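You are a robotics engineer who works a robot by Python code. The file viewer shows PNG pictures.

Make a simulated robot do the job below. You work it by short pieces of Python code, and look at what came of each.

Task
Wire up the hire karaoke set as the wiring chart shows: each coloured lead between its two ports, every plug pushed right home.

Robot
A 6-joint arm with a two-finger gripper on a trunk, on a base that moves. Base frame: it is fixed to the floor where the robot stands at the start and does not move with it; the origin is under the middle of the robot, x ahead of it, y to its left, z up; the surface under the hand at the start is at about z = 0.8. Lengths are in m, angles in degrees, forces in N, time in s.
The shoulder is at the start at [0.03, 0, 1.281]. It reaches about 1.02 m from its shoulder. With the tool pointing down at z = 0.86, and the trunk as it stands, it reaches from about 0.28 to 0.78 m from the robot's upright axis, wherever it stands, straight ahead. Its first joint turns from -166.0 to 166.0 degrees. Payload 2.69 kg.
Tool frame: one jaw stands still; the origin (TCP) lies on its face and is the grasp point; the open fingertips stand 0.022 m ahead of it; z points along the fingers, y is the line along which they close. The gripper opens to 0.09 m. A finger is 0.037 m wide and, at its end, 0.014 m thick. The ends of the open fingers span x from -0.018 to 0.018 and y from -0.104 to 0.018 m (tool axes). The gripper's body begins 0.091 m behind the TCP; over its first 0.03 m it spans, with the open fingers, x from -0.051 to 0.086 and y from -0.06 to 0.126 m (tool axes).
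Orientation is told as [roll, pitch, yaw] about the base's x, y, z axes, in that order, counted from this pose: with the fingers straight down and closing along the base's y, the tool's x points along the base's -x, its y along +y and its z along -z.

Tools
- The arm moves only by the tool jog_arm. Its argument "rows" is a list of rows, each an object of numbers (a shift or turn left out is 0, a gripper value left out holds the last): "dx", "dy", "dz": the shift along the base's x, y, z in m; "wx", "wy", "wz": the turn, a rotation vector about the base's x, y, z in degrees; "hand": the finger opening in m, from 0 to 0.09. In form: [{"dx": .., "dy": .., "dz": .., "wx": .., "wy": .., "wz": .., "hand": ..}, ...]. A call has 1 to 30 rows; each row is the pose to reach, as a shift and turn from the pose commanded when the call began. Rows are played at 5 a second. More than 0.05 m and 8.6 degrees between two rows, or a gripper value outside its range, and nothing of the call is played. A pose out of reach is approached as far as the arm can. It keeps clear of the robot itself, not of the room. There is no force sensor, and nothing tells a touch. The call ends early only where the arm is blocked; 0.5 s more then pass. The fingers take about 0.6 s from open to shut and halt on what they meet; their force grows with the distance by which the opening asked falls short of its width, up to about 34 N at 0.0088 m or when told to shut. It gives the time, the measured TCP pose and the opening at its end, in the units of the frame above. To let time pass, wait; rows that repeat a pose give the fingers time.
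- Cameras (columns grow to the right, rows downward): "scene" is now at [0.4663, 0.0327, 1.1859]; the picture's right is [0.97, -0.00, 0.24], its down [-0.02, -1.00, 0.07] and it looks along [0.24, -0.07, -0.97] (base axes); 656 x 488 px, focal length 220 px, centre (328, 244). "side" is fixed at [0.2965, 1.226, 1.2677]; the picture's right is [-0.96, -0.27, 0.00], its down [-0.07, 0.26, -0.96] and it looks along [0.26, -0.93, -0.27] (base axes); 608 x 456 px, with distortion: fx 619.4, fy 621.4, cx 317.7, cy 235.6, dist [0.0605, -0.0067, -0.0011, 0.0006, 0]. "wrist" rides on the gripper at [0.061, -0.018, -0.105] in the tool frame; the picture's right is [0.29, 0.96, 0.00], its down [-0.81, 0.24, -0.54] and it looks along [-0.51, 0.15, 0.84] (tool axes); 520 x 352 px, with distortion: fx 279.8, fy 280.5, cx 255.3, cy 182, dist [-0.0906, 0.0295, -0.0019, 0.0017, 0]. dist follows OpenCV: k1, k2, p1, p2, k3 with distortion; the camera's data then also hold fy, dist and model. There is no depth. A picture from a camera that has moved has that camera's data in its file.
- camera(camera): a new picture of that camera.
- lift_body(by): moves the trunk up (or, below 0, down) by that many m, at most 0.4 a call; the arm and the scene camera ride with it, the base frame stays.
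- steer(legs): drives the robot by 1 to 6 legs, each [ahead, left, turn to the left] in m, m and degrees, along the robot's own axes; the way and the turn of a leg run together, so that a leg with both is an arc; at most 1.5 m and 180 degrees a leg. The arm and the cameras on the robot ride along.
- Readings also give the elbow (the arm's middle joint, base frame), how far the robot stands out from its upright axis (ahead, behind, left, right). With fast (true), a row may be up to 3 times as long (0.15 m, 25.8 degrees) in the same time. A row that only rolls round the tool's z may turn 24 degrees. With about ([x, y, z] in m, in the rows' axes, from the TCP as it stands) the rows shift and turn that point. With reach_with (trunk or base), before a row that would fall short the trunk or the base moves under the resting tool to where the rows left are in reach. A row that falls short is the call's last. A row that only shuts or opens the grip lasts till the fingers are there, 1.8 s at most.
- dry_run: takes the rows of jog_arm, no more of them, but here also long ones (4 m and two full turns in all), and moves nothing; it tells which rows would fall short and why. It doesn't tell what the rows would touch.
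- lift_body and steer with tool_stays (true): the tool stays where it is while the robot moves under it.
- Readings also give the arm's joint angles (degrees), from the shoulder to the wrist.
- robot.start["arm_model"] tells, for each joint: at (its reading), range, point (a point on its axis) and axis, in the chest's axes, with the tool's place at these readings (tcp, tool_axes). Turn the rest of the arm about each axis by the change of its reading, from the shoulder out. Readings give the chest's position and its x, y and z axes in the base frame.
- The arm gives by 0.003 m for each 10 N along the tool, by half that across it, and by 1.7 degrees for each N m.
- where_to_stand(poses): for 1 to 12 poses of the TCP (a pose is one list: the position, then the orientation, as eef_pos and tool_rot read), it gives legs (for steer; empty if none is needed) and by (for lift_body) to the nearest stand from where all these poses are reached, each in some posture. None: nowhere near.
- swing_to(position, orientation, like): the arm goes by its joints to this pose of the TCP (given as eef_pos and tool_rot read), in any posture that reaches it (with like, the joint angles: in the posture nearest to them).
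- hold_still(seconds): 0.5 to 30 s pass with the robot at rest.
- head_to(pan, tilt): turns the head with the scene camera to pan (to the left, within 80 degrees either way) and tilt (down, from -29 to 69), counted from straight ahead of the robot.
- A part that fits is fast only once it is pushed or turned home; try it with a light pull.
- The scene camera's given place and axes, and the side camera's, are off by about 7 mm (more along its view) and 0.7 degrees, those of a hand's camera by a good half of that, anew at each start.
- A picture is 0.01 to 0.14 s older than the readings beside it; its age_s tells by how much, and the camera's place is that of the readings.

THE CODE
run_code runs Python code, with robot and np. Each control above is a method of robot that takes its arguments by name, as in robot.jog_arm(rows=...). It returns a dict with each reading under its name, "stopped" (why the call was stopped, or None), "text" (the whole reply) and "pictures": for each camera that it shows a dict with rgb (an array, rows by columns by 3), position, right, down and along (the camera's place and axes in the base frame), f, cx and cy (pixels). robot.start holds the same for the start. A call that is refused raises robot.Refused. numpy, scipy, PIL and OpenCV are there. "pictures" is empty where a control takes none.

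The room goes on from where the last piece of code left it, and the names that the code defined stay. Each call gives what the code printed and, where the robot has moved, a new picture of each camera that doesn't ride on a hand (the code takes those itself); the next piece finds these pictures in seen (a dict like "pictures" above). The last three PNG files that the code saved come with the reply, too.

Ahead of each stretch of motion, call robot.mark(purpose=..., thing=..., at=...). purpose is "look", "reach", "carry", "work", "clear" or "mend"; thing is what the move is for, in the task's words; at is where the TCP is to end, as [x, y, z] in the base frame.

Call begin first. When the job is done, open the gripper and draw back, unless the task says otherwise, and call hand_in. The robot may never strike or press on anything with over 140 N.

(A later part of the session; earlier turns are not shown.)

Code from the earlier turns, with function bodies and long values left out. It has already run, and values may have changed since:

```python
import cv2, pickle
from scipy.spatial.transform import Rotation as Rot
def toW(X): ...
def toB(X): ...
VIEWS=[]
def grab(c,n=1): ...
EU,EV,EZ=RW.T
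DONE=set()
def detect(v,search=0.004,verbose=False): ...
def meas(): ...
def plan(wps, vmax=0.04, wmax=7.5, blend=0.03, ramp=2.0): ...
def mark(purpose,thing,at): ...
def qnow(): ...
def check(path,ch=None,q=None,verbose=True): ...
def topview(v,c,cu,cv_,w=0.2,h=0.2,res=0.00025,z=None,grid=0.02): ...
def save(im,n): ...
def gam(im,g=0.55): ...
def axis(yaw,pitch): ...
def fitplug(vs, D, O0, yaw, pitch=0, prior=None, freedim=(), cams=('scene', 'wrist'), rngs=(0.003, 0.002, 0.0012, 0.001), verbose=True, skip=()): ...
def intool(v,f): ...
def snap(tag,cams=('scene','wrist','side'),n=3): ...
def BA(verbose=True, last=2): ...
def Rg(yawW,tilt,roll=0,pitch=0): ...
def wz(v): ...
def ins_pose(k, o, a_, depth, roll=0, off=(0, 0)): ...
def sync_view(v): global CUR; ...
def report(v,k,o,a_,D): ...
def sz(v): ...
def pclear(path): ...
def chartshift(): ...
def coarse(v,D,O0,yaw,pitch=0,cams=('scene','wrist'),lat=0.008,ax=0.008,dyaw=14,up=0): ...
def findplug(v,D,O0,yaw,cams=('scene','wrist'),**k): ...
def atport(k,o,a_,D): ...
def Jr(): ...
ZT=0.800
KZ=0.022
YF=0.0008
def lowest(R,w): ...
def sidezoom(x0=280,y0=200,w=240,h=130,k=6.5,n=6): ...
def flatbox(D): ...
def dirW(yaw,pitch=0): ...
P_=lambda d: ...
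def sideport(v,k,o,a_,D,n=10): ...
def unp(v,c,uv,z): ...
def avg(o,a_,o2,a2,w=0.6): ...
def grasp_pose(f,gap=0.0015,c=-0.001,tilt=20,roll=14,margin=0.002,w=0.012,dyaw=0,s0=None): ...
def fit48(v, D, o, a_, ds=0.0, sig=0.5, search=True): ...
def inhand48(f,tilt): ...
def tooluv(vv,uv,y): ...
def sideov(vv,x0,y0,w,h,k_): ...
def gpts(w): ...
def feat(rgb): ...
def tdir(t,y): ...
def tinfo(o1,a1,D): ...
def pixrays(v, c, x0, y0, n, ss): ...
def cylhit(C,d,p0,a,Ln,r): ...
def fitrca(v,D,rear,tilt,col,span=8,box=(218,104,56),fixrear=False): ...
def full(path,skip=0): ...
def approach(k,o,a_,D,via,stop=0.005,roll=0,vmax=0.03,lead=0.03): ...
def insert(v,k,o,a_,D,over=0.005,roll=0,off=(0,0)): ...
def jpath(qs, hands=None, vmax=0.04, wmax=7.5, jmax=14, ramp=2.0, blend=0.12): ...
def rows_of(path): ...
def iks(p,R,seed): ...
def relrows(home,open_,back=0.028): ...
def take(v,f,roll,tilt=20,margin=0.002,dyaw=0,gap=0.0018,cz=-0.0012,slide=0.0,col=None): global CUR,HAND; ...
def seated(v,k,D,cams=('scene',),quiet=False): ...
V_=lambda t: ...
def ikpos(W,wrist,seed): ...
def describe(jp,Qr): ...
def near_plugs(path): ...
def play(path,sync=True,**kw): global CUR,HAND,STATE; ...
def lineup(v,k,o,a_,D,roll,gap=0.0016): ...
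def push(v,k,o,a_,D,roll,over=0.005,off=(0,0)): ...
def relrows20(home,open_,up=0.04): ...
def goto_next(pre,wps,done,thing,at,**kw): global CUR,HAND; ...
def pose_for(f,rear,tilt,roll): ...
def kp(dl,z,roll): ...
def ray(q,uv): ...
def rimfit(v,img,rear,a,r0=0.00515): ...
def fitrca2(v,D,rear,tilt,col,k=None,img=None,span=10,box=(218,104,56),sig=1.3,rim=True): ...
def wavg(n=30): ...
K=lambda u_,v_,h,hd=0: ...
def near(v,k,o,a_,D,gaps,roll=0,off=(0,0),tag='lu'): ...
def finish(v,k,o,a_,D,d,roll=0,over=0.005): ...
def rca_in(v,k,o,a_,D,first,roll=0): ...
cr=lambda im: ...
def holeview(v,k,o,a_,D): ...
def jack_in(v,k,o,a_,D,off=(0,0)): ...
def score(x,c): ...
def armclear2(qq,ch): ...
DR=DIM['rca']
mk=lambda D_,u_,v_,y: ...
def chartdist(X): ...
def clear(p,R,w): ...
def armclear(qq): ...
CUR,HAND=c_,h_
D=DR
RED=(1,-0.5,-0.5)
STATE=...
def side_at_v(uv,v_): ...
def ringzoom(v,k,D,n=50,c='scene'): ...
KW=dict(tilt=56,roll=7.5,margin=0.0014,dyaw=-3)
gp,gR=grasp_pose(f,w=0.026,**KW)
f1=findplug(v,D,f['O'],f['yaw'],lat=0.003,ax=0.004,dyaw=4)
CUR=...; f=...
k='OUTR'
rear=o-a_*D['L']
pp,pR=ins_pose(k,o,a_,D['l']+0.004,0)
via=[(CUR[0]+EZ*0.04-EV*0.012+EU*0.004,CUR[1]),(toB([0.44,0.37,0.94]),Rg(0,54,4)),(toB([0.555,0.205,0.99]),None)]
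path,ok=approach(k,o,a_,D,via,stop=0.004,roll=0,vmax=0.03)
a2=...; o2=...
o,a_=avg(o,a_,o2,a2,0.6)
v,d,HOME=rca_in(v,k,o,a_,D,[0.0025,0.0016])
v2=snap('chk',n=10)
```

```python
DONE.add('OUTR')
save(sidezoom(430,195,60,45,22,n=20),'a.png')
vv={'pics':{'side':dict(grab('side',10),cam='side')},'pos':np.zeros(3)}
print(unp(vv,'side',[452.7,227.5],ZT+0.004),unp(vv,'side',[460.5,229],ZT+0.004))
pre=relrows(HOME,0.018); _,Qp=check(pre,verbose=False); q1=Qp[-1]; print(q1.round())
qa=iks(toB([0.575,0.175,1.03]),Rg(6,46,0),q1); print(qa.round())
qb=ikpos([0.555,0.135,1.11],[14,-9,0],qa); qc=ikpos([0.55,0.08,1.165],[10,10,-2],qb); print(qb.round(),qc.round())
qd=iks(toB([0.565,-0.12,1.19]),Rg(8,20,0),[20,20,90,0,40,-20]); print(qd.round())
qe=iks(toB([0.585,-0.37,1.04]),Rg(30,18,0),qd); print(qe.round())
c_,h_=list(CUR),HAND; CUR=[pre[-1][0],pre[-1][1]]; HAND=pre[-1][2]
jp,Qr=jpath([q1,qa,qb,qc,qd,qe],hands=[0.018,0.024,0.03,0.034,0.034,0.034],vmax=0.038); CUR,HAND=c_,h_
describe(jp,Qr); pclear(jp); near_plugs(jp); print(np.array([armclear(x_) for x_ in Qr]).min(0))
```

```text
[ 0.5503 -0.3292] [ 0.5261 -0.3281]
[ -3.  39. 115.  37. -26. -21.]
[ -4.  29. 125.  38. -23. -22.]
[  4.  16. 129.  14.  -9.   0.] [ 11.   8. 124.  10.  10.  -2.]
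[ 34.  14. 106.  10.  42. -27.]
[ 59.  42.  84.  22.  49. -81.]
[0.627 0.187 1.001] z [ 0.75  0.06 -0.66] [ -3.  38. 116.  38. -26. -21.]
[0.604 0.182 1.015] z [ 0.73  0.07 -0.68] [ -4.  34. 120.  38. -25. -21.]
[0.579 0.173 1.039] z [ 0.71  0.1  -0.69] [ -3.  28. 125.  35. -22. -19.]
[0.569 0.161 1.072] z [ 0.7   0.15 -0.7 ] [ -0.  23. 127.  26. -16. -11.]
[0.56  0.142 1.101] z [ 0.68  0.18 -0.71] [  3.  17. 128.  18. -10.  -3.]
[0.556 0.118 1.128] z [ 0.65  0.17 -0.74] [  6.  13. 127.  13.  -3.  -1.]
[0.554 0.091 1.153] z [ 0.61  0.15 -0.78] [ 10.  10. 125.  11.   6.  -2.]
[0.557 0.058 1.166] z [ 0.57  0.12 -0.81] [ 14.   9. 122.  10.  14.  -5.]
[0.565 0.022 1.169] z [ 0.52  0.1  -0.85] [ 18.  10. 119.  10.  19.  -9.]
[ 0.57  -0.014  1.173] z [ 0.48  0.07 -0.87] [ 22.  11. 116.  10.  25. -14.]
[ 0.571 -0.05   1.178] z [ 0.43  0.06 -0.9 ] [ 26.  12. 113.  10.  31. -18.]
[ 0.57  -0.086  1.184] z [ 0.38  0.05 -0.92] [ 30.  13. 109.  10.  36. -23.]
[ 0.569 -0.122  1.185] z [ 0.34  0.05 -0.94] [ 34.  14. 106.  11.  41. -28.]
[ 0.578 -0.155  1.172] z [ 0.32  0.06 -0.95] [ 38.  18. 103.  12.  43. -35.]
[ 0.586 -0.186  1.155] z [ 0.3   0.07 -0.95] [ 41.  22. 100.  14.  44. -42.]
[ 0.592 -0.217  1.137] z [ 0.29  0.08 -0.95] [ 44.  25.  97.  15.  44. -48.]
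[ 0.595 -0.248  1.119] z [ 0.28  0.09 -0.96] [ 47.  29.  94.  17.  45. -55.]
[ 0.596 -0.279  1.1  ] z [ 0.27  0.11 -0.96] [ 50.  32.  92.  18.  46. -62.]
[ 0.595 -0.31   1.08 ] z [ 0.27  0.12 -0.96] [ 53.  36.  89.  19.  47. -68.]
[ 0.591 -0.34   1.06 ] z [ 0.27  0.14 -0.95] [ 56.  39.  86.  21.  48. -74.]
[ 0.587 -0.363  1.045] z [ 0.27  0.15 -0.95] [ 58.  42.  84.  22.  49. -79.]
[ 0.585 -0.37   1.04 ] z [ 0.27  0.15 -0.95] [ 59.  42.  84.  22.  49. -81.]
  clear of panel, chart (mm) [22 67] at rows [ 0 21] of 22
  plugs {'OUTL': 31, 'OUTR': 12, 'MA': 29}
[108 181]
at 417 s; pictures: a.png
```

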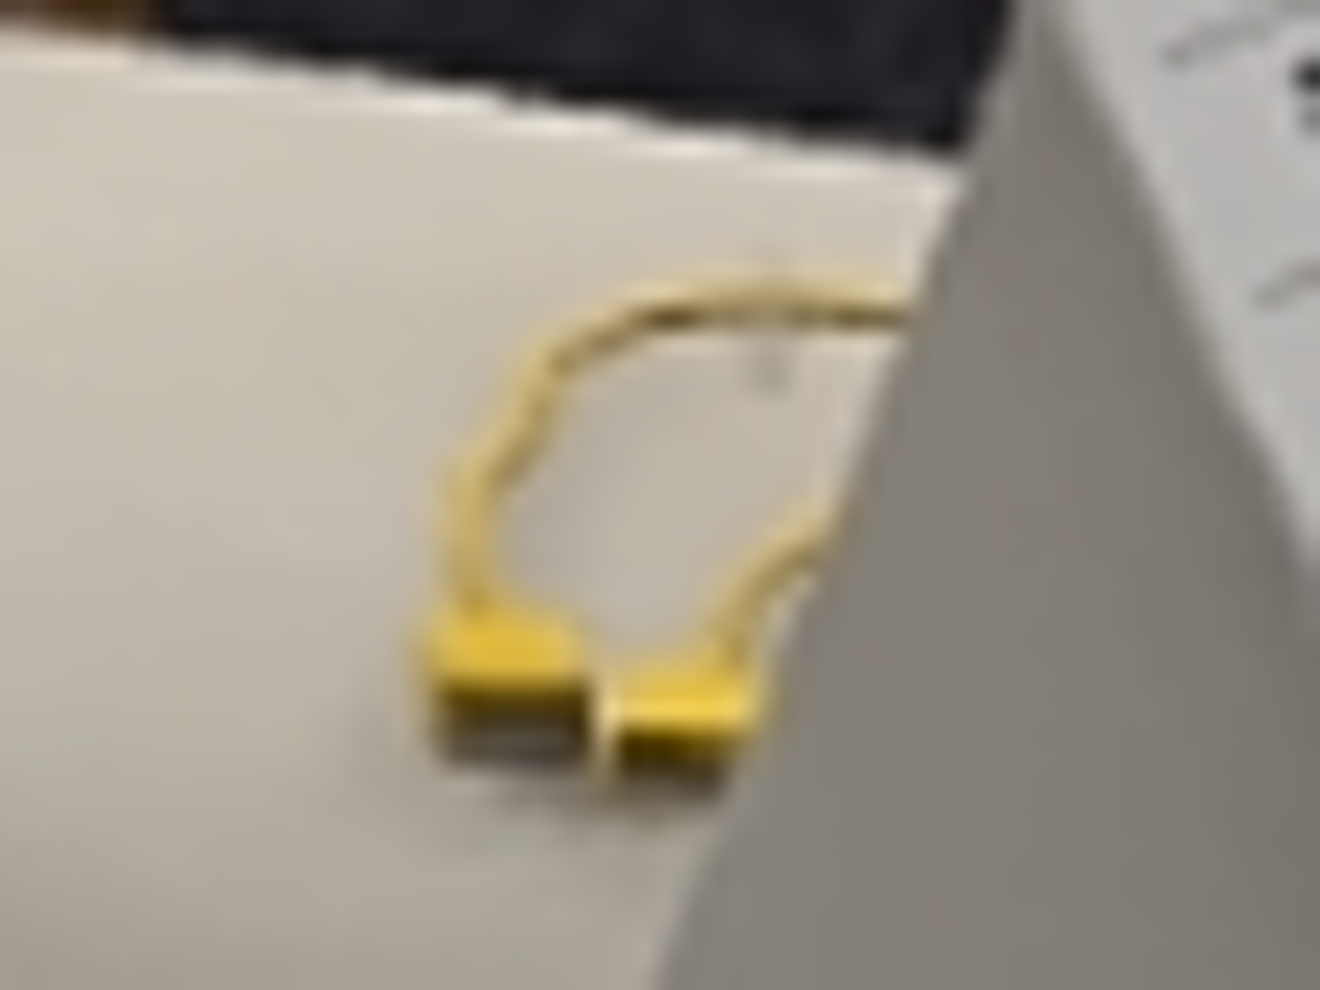

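```python
mark("clear","red plug in PLAYER OUT R",jp[3][0]); play(pre[:3],sync=False)
play(pre[3:]+[(p,R,0.018) for p,R,h in jp[:3]]+[(jp[3][0],jp[3][1],0.018)])
v=snap('out',n=10); detect(v,0.003); BA(False)
for k_ in('OUTR','OUTL','MUSR'): seated(v,k_,DR)
save(np.hstack([ringzoom(v,'OUTR',DR),ringzoom(v,'OUTL',DR),ringzoom(v,'MUSR',DR)]),'b.png'); save(sidezoom(270,175,110,50,14,n=20),'a.png')
```

```text
t 418.1 W [0.6486 0.1873 0.9743] err mm [ 1.  -1.8  0. ] deg [-0.1 -0.1 -0.2] width 0.0184 j [-2.6, 42.0, 0.0, 113.5, 35.2, -27.3, -18.4]
t 420.3 W [0.5693 0.1619 1.0712] err mm [-0.   1.1 -0.4] deg [ 0.   0.2 -0.1] width 0.0184 j [-0.4, 22.1, 0.0, 127.4, 27.3, -16.3, -11.7]
OUTR gap mm 0.7 +- 0.5 off [-0.  0.] yaw 1.1 pitch -3.0 R 5.83
OUTL gap mm 0.9 +- 0.4 off [0. 0.] yaw 1.1 pitch -9.1 R 5.79
MUSR gap mm 0.0 +- 0.7 off [0. 0.] yaw -0.8 pitch 3.7 R 5.43
at 420 s; pictures: scene, side, b.png, a.png
```

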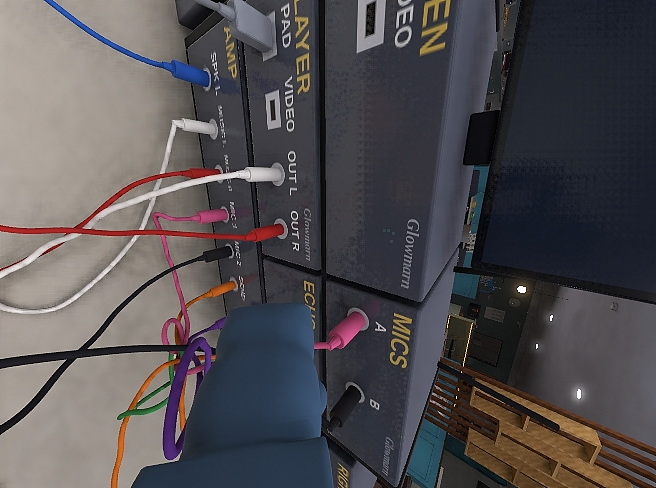

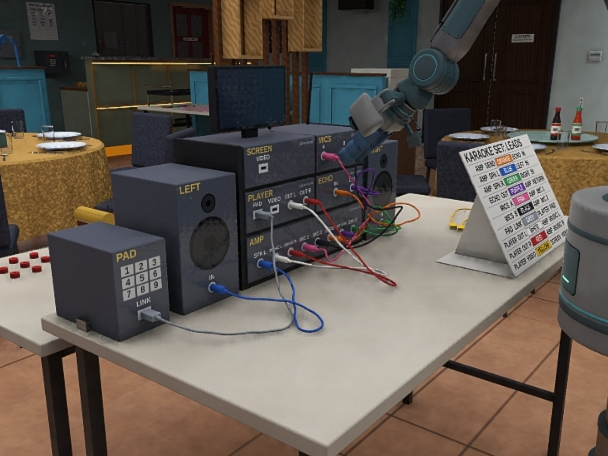

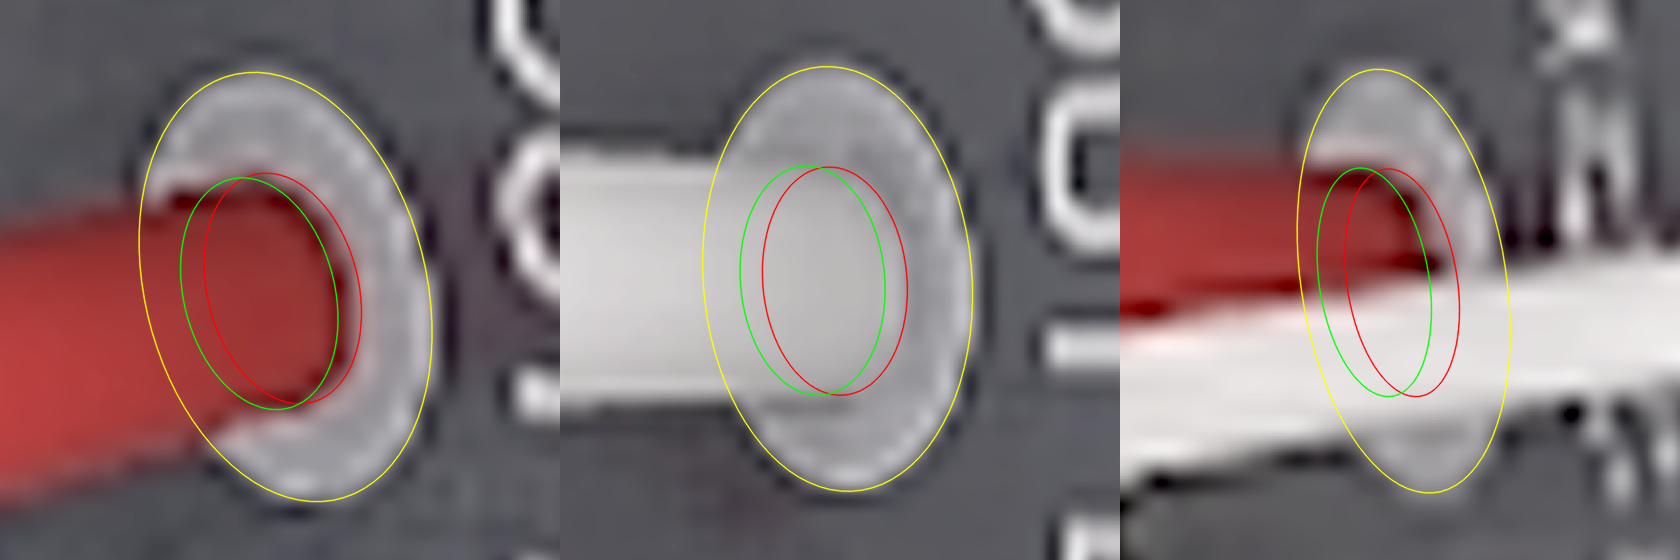

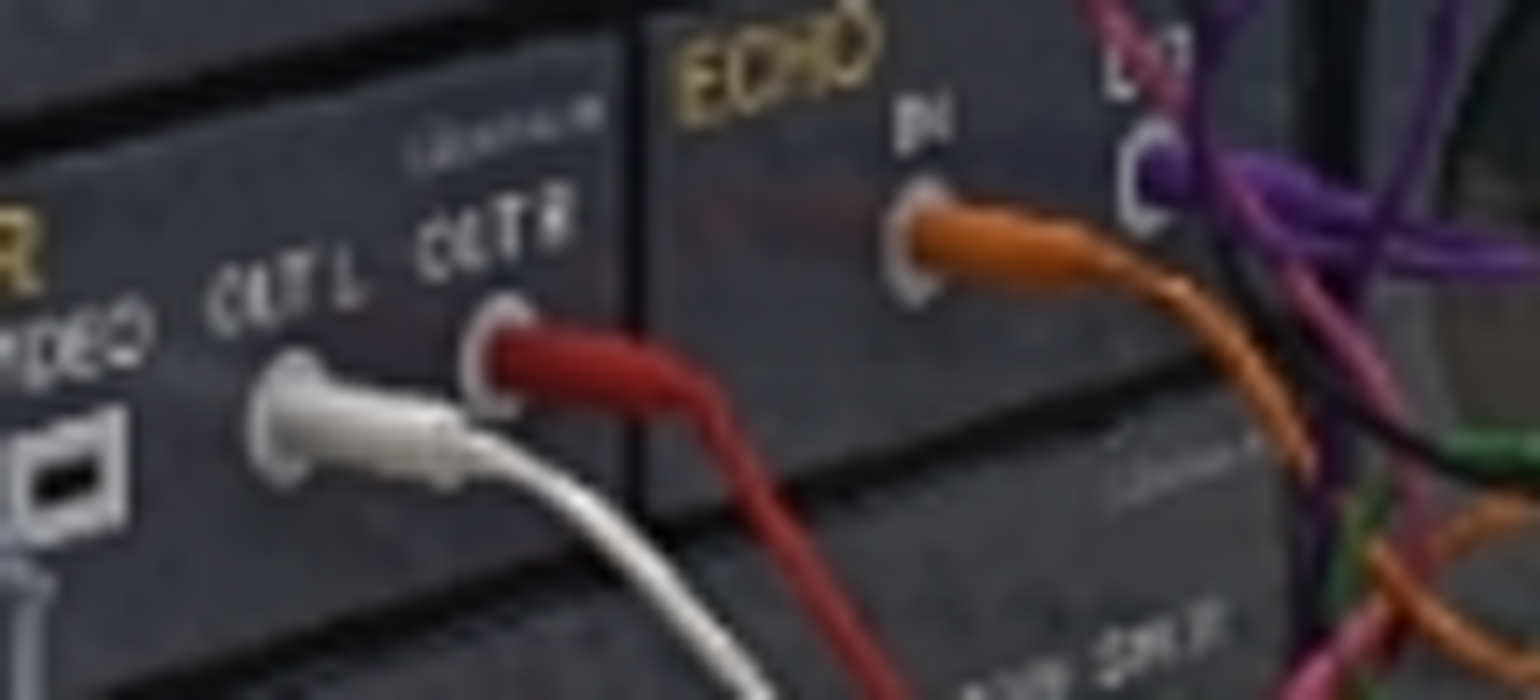

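```python
CUR=list(meas()); q1=qnow()
qb=ikpos([0.557,0.128,1.118],[16,-7.5,-2],q1); qc=ikpos([0.552,0.075,1.165],[11,10,-3],qb)
qe=iks(toB([0.585,-0.385,1.00]),Rg(30,18,0),qd)
jp,Qr=jpath([q1,qb,qc,qd,qe],hands=[0.018,0.026,0.032,0.034,0.034],vmax=0.038)
print(Qr[:7].round(1)); pclear(jp); print(np.array([armclear(x_) for x_ in Qr]).min(0)); txt=robot.dry_run(rows=rows_of(jp))['text']; print(txt[:300])
if txt.startswith('every row') and abs(Qr[:,4]).min()>2.5:
    mark("reach","first yellow plug",toB([0.555,-0.35,0.83])); play(jp+[jp[-1]]); v=snap('ylook',n=6); detect(v,0.003); BA(False)
    save(topview(v,'scene',0.55,-0.40,0.34,0.24,0.00025,z=ZT+0.006,grid=0.02),'a.png'); save(v['pics']['wrist']['rgb'],'b.png')
```

```text
[[  0.4  20.9 127.6  25.4 -14.9 -10.1]
 [  3.   17.2 128.1  20.1 -10.5  -5.6]
 [  6.4  13.1 127.5  15.   -3.2  -2.5]
 [ 10.    9.9 125.5  12.3   5.6  -2.9]
 [ 14.    8.8 122.6  11.   13.2  -5.5]
 [ 18.2   9.8 119.2  10.8  19.2  -9.9]
 [ 22.4  10.8 115.9  10.6  25.  -14.3]]
  clear of panel, chart (mm) [49 53] at rows [12 18] of 20
[ 96 207]
every row is in reach
t 425.3 W [ 0.5849 -0.3846  1.0001] err mm [-0.1  0.4  0.1] deg [-0.  -0.1 -0.1] width 0.0338 j [59.8, 45.8, 0.0, 83.7, 23.5, 45.7, -83.6]
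at 425 s; pictures: scene, side, a.png, b.png
```

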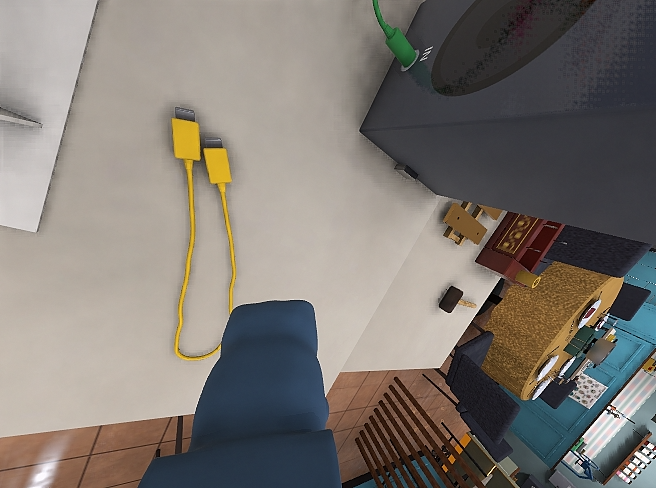

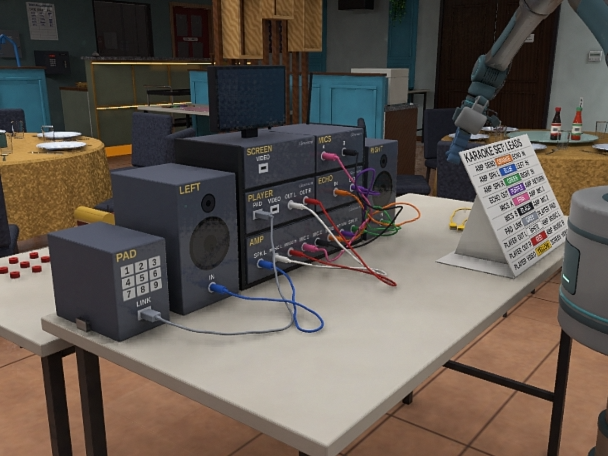

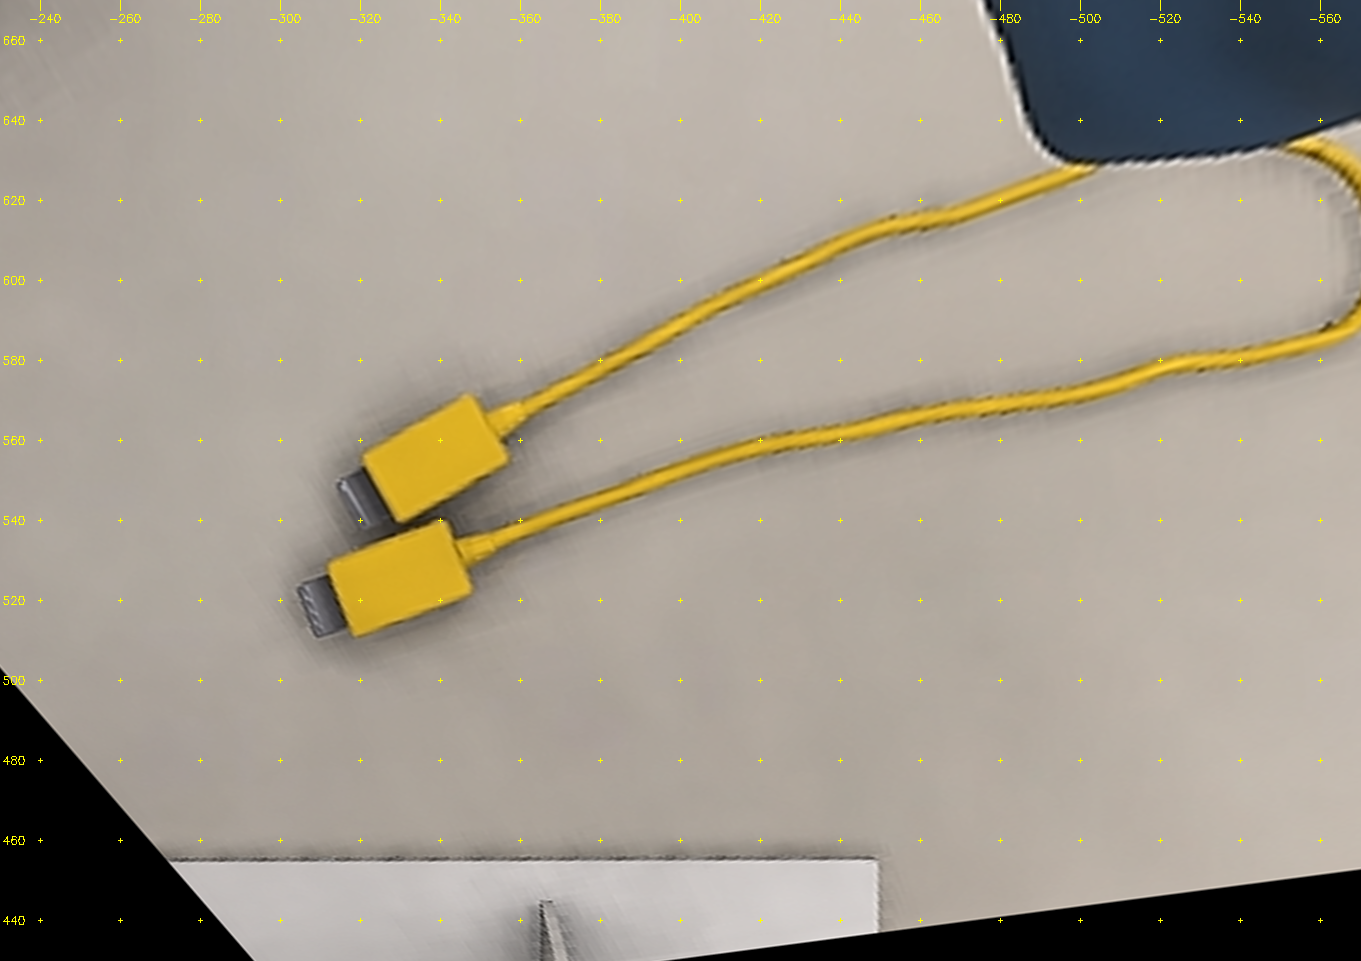

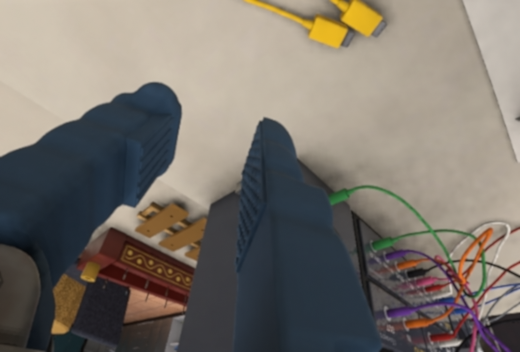

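```python
DY=dict(L=0.030,W=0.0195,H=0.012,l=0.008,w=0.0145,h=0.005)
fa=fitplug(v,DY,np.array([0.548,-0.3255,ZT+0.006]),120,prior=flatbox(DY),freedim=('L','W','l','w')); fb=fitplug(v,DY,np.array([0.520,-0.3155,ZT+0.006]),110,prior=flatbox(DY),freedim=('L','W','l','w'))
save(np.vstack([fa['im'],fb['im']]),'a.png')
f=dict(fa,D=DY); KW=dict(tilt=20,roll=7,margin=0.0035,dyaw=0)
gp,gR=grasp_pose(f,w=0.034,**KW); pg=gp+EZ*0.028
sync_view(v); path=plan([(toB([0.59,-0.365,0.93]),Rg(85,20,5)),(pg+EZ*0.018+EU*0.004,gR),(pg,gR)],vmax=0.03,blend=0.018); print(full(path+[(gp,gR,0.03)]))
```

```text
plug [ 547.7  -324.81  806.37  119.67    0.09   -0.96   30.54   18.72    7.46   13.77] sd [0.09 0.09 0.22 0.34 0.37 0.63 0.22 0.13 0.16 0.27] n [41, 42] inl 64 / 83
plug [ 520.39 -315.08  806.27  110.78   -0.35   -1.05   31.09   18.91    9.14   13.88] sd [0.07 0.09 0.2  0.25 0.38 0.52 0.18 0.11 0.15 0.19] n [45, 39] inl 74 / 84
OK rows 16 err 0.0000 min [  54.   46.   58.    4.   46. -152.] max [ 60.  73.  84.  24.  74. -84.] step [1. 3. 3. 3. 4. 6.]
  clear of panel, chart (mm) [86 34] at rows [13  6] of 16
  arm clear of chart, cabinets [ 68 132] at [16 14]
True
at 425 s; pictures: a.png
```

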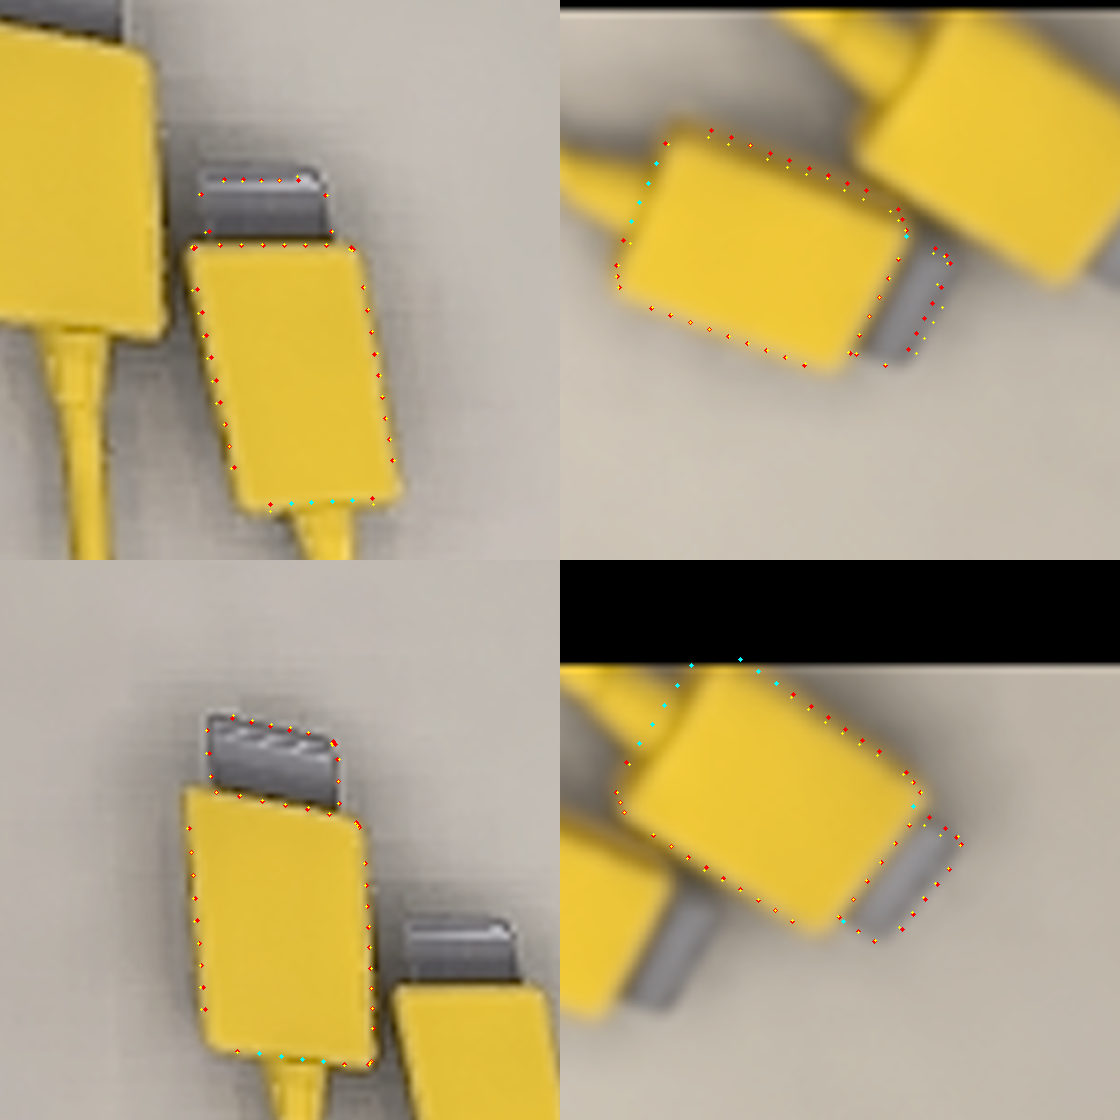

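```python
DY=dict(L=0.031,W=0.0192,H=0.012,l=0.009,w=0.014,h=0.0045); D=DY
mark("reach","first yellow plug",gp); play(path+[path[-1]]); v=snap('pre',n=6); detect(v,0.003); BA(False)
vy=[x for x in VIEWS if x.get('tag')=='ylook'][-1]
fa=fitplug(v,DY,fa['O'],fa['yaw'],prior=flatbox(DY),rngs=(0.002,0.0012,0.001)); fb=fitplug(v,DY,fb['O'],fb['yaw'],prior=flatbox(DY),rngs=(0.002,0.0012,0.001))
g=fitplug(v,DY,fb['O'],fb['yaw'],prior=lambda x:[(x[2]-(ZT+0.006)*1e3)/0.3,x[4]/0.4,x[5]/0.7],freedim=('L','W','l','w','h'),rngs=(0.001,0.0008))
save(np.vstack([fa['im'],fb['im']]),'a.png'); save(v['pics']['wrist']['rgb'],'b.png'); chartshift()
```

```text
t 428.7 W [ 0.5537 -0.3533  0.855 ] err mm [-0.  -0.6 -0.7] deg [ 0.1  0.3 -0. ] width 0.0338 j [54.3, 69.1, 0.0, 60.6, 3.5, 71.2, -152.5]
plug [ 547.85 -325.25  805.48  119.49   -0.49   -0.31] sd [0.07 0.1  0.12 0.22 0.31 0.46] n [21, 40] inl 45 / 61
plug [ 520.55 -315.62  805.61  110.89   -0.11   -0.24] sd [0.07 0.09 0.12 0.26 0.31 0.59] n [42, 24] inl 54 / 66
plug [ 520.46 -315.38  805.61  110.78   -0.05   -0.17   31.39   19.33    8.39   14.14    4.56] sd [0.07 0.12 0.13 0.25 0.34 0.59 0.16 0.1  0.24 0.24 0.55] n [42, 24] inl 60 / 66
chart shift px [0. 0.]
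at 429 s; pictures: scene, side, a.png, b.png
```

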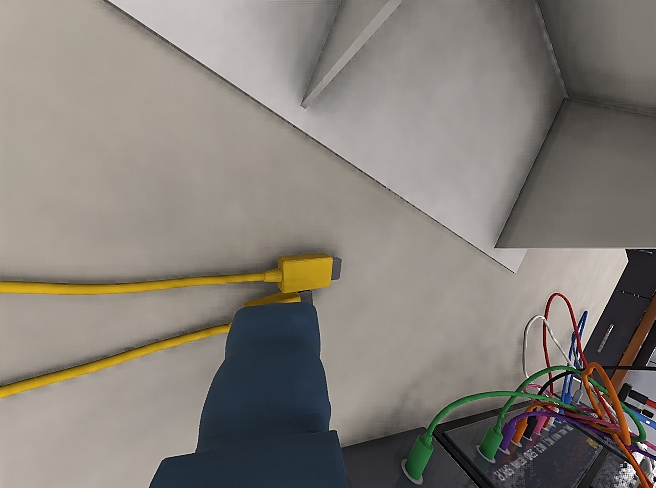

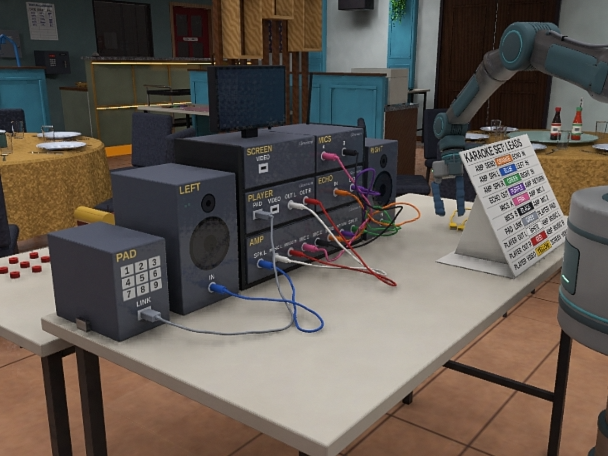

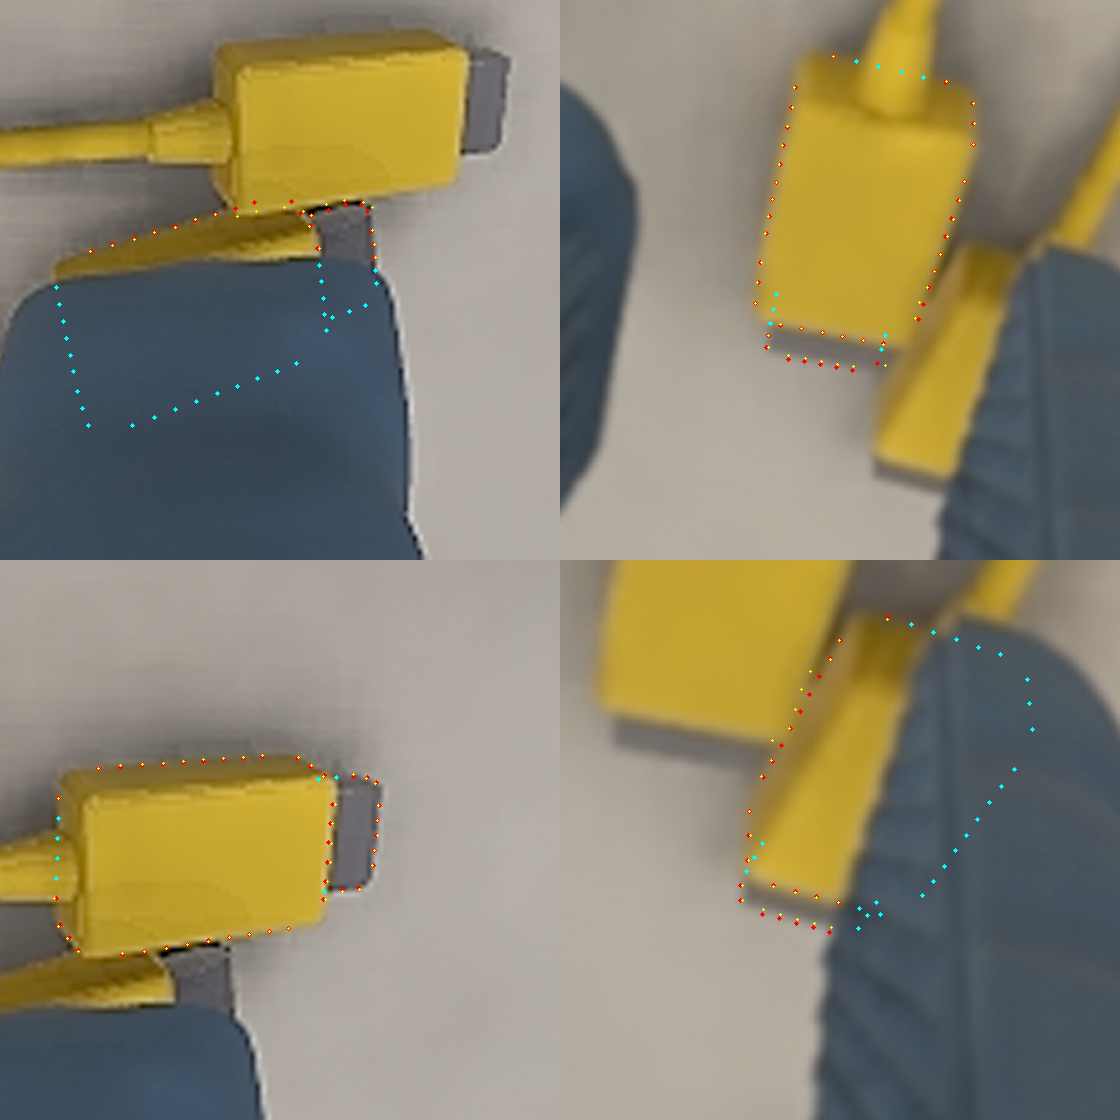

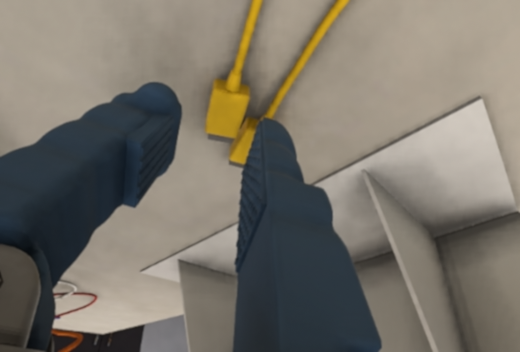

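```python
DY=dict(L=0.0312,W=0.0193,H=0.012,l=0.0088,w=0.014,h=0.0045); D=DY; f=dict(fa,D=DY); sync_view(v)
w1=0.0275; p1,R=grasp_pose(f,gap=0.0012,c=0.0048,w=w1,**KW); rt=-np.cross(EZ,axis(f['yaw'],0))
path=plan([(p1+EZ*0.011,R,w1),(p1,R,w1)],vmax=0.02,ramp=1.5,blend=0.004)+[(p1+rt*0.003,R,w1),(p1+rt*0.009,R,w1),(p1+rt*0.0145-EZ*0.0005,R,w1),(p1+rt*0.0145-EZ*0.0033,R,w1)]
if full(path):
    play(path); v=snap('side',n=5); f0=dict(f,O=f['O']+toW(rt)*0.0135)
    A=axis(f['yaw'],0); O,y=coarse(v,D,f0['O'],f['yaw'],lat=0.004,ax=0.003,dyaw=8); f=fitplug(v,D,O,y,prior=flatbox(D),rngs=(0.0015,0.001,0.001)); print(f0['O'])
    save(np.hstack([f['im'],wz(v)]),'a.png')
```

```text
OK rows 7 err 0.0000 min [  53.   69.   55.    4.   70. -152.] max [  54.   74.   61.    4.   72. -151.] step [0. 1. 1. 0. 1. 0.]
  clear of panel, chart (mm) [81 58] at rows [5 2] of 7
  arm clear of chart, cabinets [ 71 120] at [3 6]
t 430.3 W [ 0.5665 -0.3469  0.8352] err mm [-0.8 -1.4  6.2] deg [-0.4 -0.   0.3] width 0.0275 j [53.2, 72.5, 0.0, 56.7, 3.7, 71.2, -151.4]
plug [ 555.23 -319.26  805.94  118.9    -0.03   -0.17] sd [0.07 0.09 0.11 0.35 0.3  0.56] n [22, 28] inl 35 / 50
[ 0.5596 -0.3186  0.8055]
at 430 s; pictures: scene, side, a.png
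```

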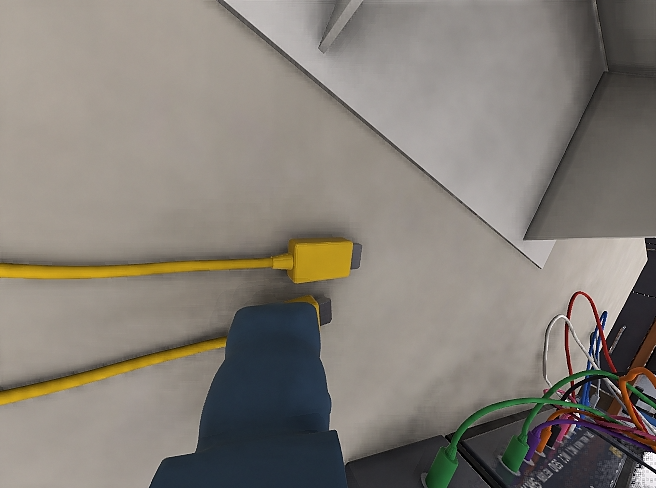

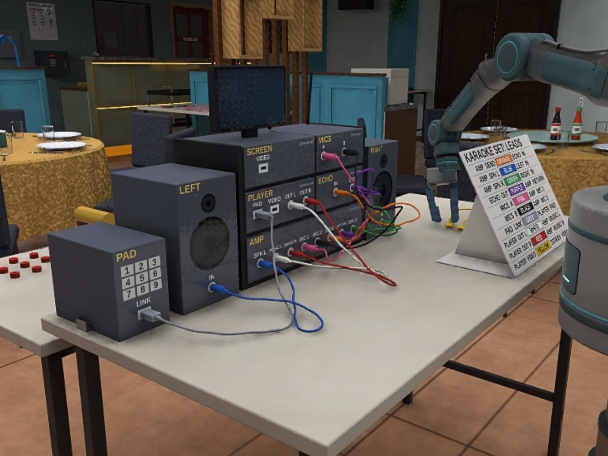

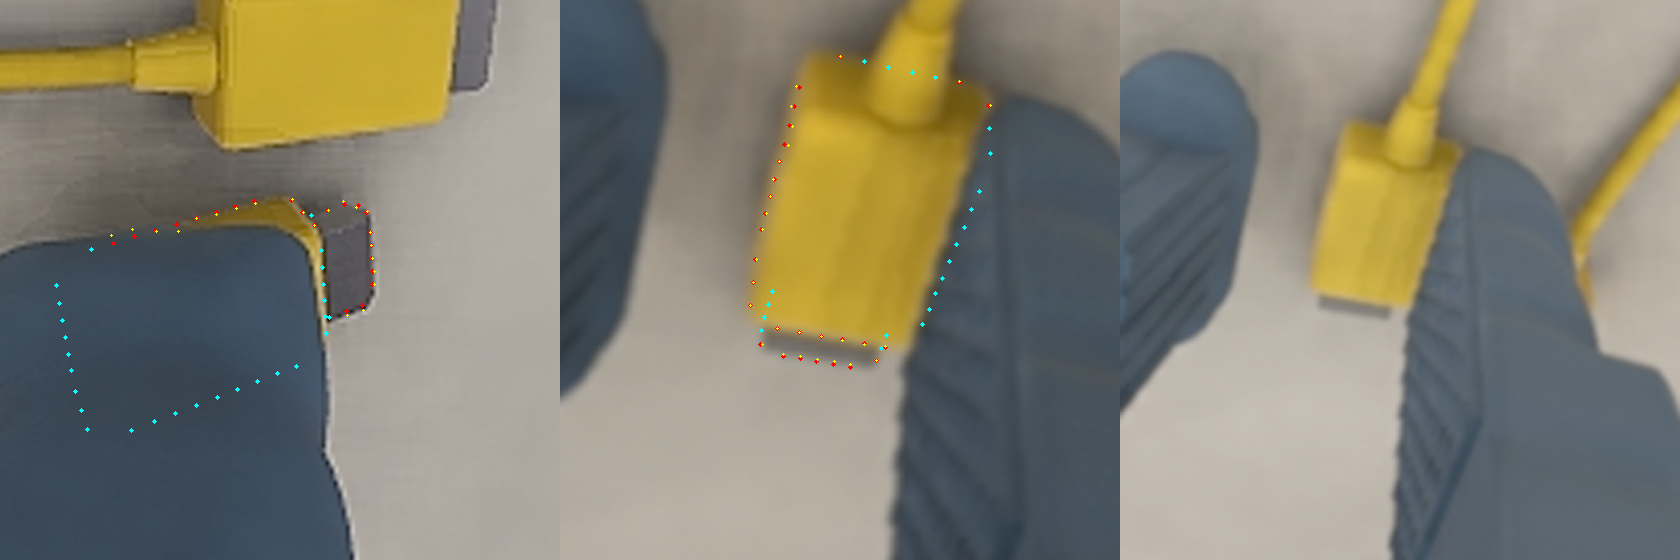

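```python
print(CUR[0],toW(CUR[0]),HAND,STATE['eef_pos'],STATE['tool_rot'],YF,KZ,ZT)
```

```text
[ 0.399  -0.5311  0.8352] [ 0.5665 -0.3469  0.8352] 0.0275 [0.399, -0.5311, 0.8352] [7.6, -19.5, 95.6] 0.0008 0.022 0.8
at 430 s; pictures: none, as the robot has not moved
```

```python
v=snap('y1')
w=v['pics']['wrist']['rgb']
save(np.hstack([sz(v),wz(v)]),'a.png')
save(cv2.resize(gam(w,0.75),None,fx=2.5,fy=2.5,interpolation=cv2.INTER_CUBIC),'b.png')
print(f['O'],f['yaw'])
```

```text
[ 0.5552 -0.3193  0.8059] 118.89575916749975
at 430 s; pictures: a.png, b.png
```

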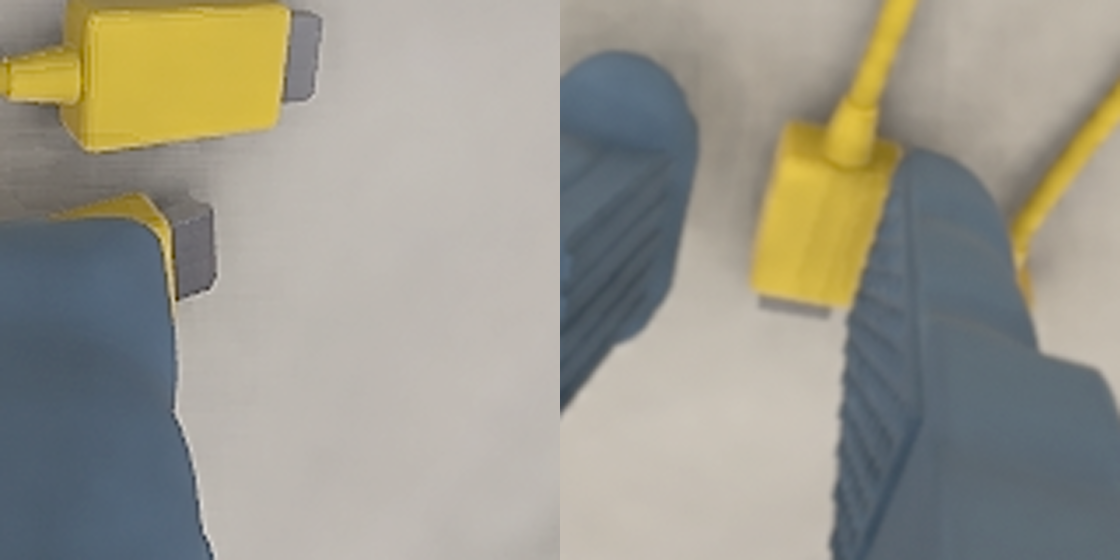

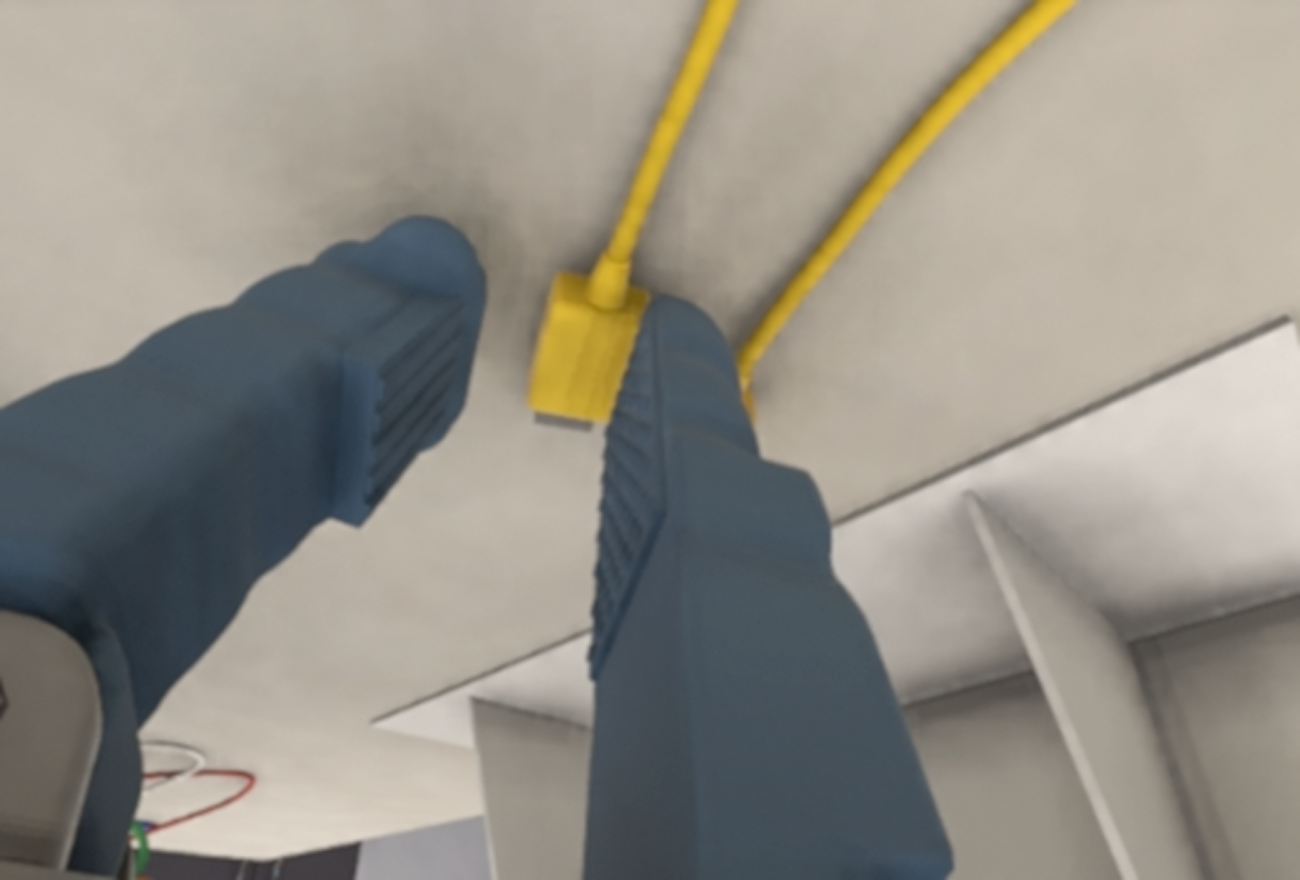

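```python
f=fitplug(v,DY,f['O'],f['yaw'],prior=flatbox(DY),rngs=(0.0015,0.001,0.001))
save(f['im'],'a.png')
o,a_=intool(v,f); print(o*1e3,a_)
p1,R1=grasp_pose(f,gap=0.0018,c=0.0015,w=0.0275,**KW); print(toW(p1),toW(CUR[0]),toW(p1-CUR[0])*1e3, Rot.from_matrix(R1@CUR[1].T).as_rotvec(degrees=True))
print('tool frame shift',(p1-CUR[0])@CUR[1]*1e3)
print([ (CUR[0][2]+x-ZT)*1e3 for x in lowest(CUR[1],0.0275)])
# plug corners in tool frame
A=axis(f['yaw'],0); Lf=np.cross(EZ,A)
for s in(0,-DY['L']):
  for l in(1,-1):
    print(s,l,(((toB(f['O'])+A*s+Lf*l*DY['W']/2+EZ*DY['H']/2)-v['pos'])@v['R']*1e3).round(1))
print(STATE['text'][:1500])
```

```text
plug [ 555.23 -319.26  805.94  118.77    0.01   -0.22] sd [0.07 0.09 0.11 0.36 0.3  0.56] n [22, 28] inl 34 / 50
[-17.8071  -7.3094  36.9012] [-0.9419 -0.0155  0.3356]
[ 0.5608 -0.3472  0.829 ] [ 0.5665 -0.3469  0.8352] [-5.674  -0.3119 -6.1559] [ 0.3563 -0.1152 -1.0206]
tool frame shift [-0.1284  4.2738  7.2045]
[np.float64(9.169222052688886), np.float64(7.6048940336234105)]
0 1 [-19.6   3.   32.5]
0 -1 [-20.1 -16.1  30.1]
-0.0312 1 [ 9.8  3.5 22. ]
-0.0312 -1 [  9.3 -15.7  19.6]
clock: 430.3
eef_pos: [0.399, -0.5311, 0.8352]
tool_rot: [7.6, -19.5, 95.6]
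width: 0.0275
joint angles: [53.2, 72.5, 0.0, 56.7, 3.7, 71.2, -151.4]
elbow: [0.2497, -0.3542, 1.2659]
joints allow a turn about the tool's z of: [320.0, -20.0]
trunk travel left (down, up): [-0.251, 0.289]
robot x, y, heading: [-0.028, -0.0336, 0.6]
stands out: [0.519, 0.27, 0.27, 0.638]
chest position: [-0.0239, -0.0382, 1.1821]
chest axes: [[1.0, 0.0067, -0.0014], [-0.0067, 1.0, 0.0023], [0.0015, -0.0023, 1.0]]
head pan, tilt: [-8.0, 23.9]
at 430 s; pictures: a.png
```

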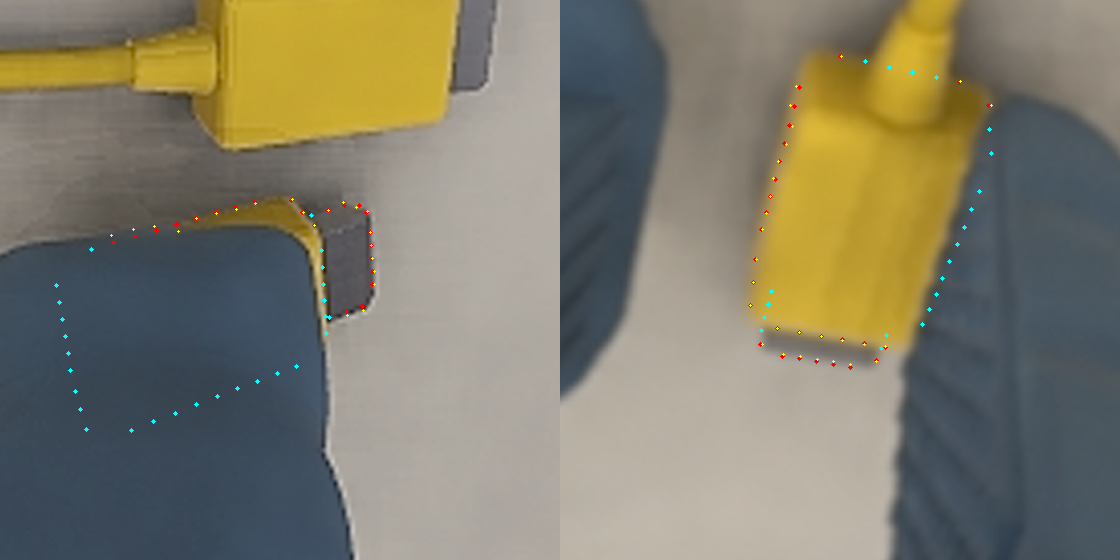

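```python
print(len(path),toW(path[-1][0]),toW(meas()[0]-path[-1][0])*1e3,toW(Rot.from_matrix(meas()[1]@path[-1][1].T).as_rotvec(degrees=True)))
print([toW(p_[0]).round(4) for p_ in path])
# yellow 2 rear corner in tool frame at target
f2=fitplug(v,DY,np.array([0.5205,-0.3156,0.806]),111,prior=flatbox(DY),cams=('scene',),rngs=(0.0015,0.001,0.001))
save(f2['im'],'a.png')
A=axis(f2['yaw'],0); Lf=np.cross(EZ,A)
for s in(0,-DY['L']):
    print(s,(((toB(f2['O'])+A*s-Lf*DY['W']/2+EZ*DY['H']/2)-p1)@R1*1e3).round(1))
```

```text
7 [ 0.5673 -0.3455  0.829 ] [-0.802  -1.4034  6.1559] [-0.3736 -0.0264  0.3014]
[array([ 0.5537, -0.353 ,  0.8509]), array([ 0.5547, -0.3527,  0.837 ]), array([ 0.5547, -0.3527,  0.8323]), array([ 0.5573, -0.3512,  0.8323]), array([ 0.5625, -0.3482,  0.8323]), array([ 0.5673, -0.3455,  0.8318]), array([ 0.5673, -0.3455,  0.829 ])]
plug [ 520.12 -315.71  806.11  110.33   -0.26    0.27] sd [0.06 0.14 0.18 0.25 0.33 0.56] n [42] inl 42 / 42
0 [-36.8   8.8  32.7]
-0.0312 [-7.6 13.4 22.7]
at 430 s; pictures: a.png
```

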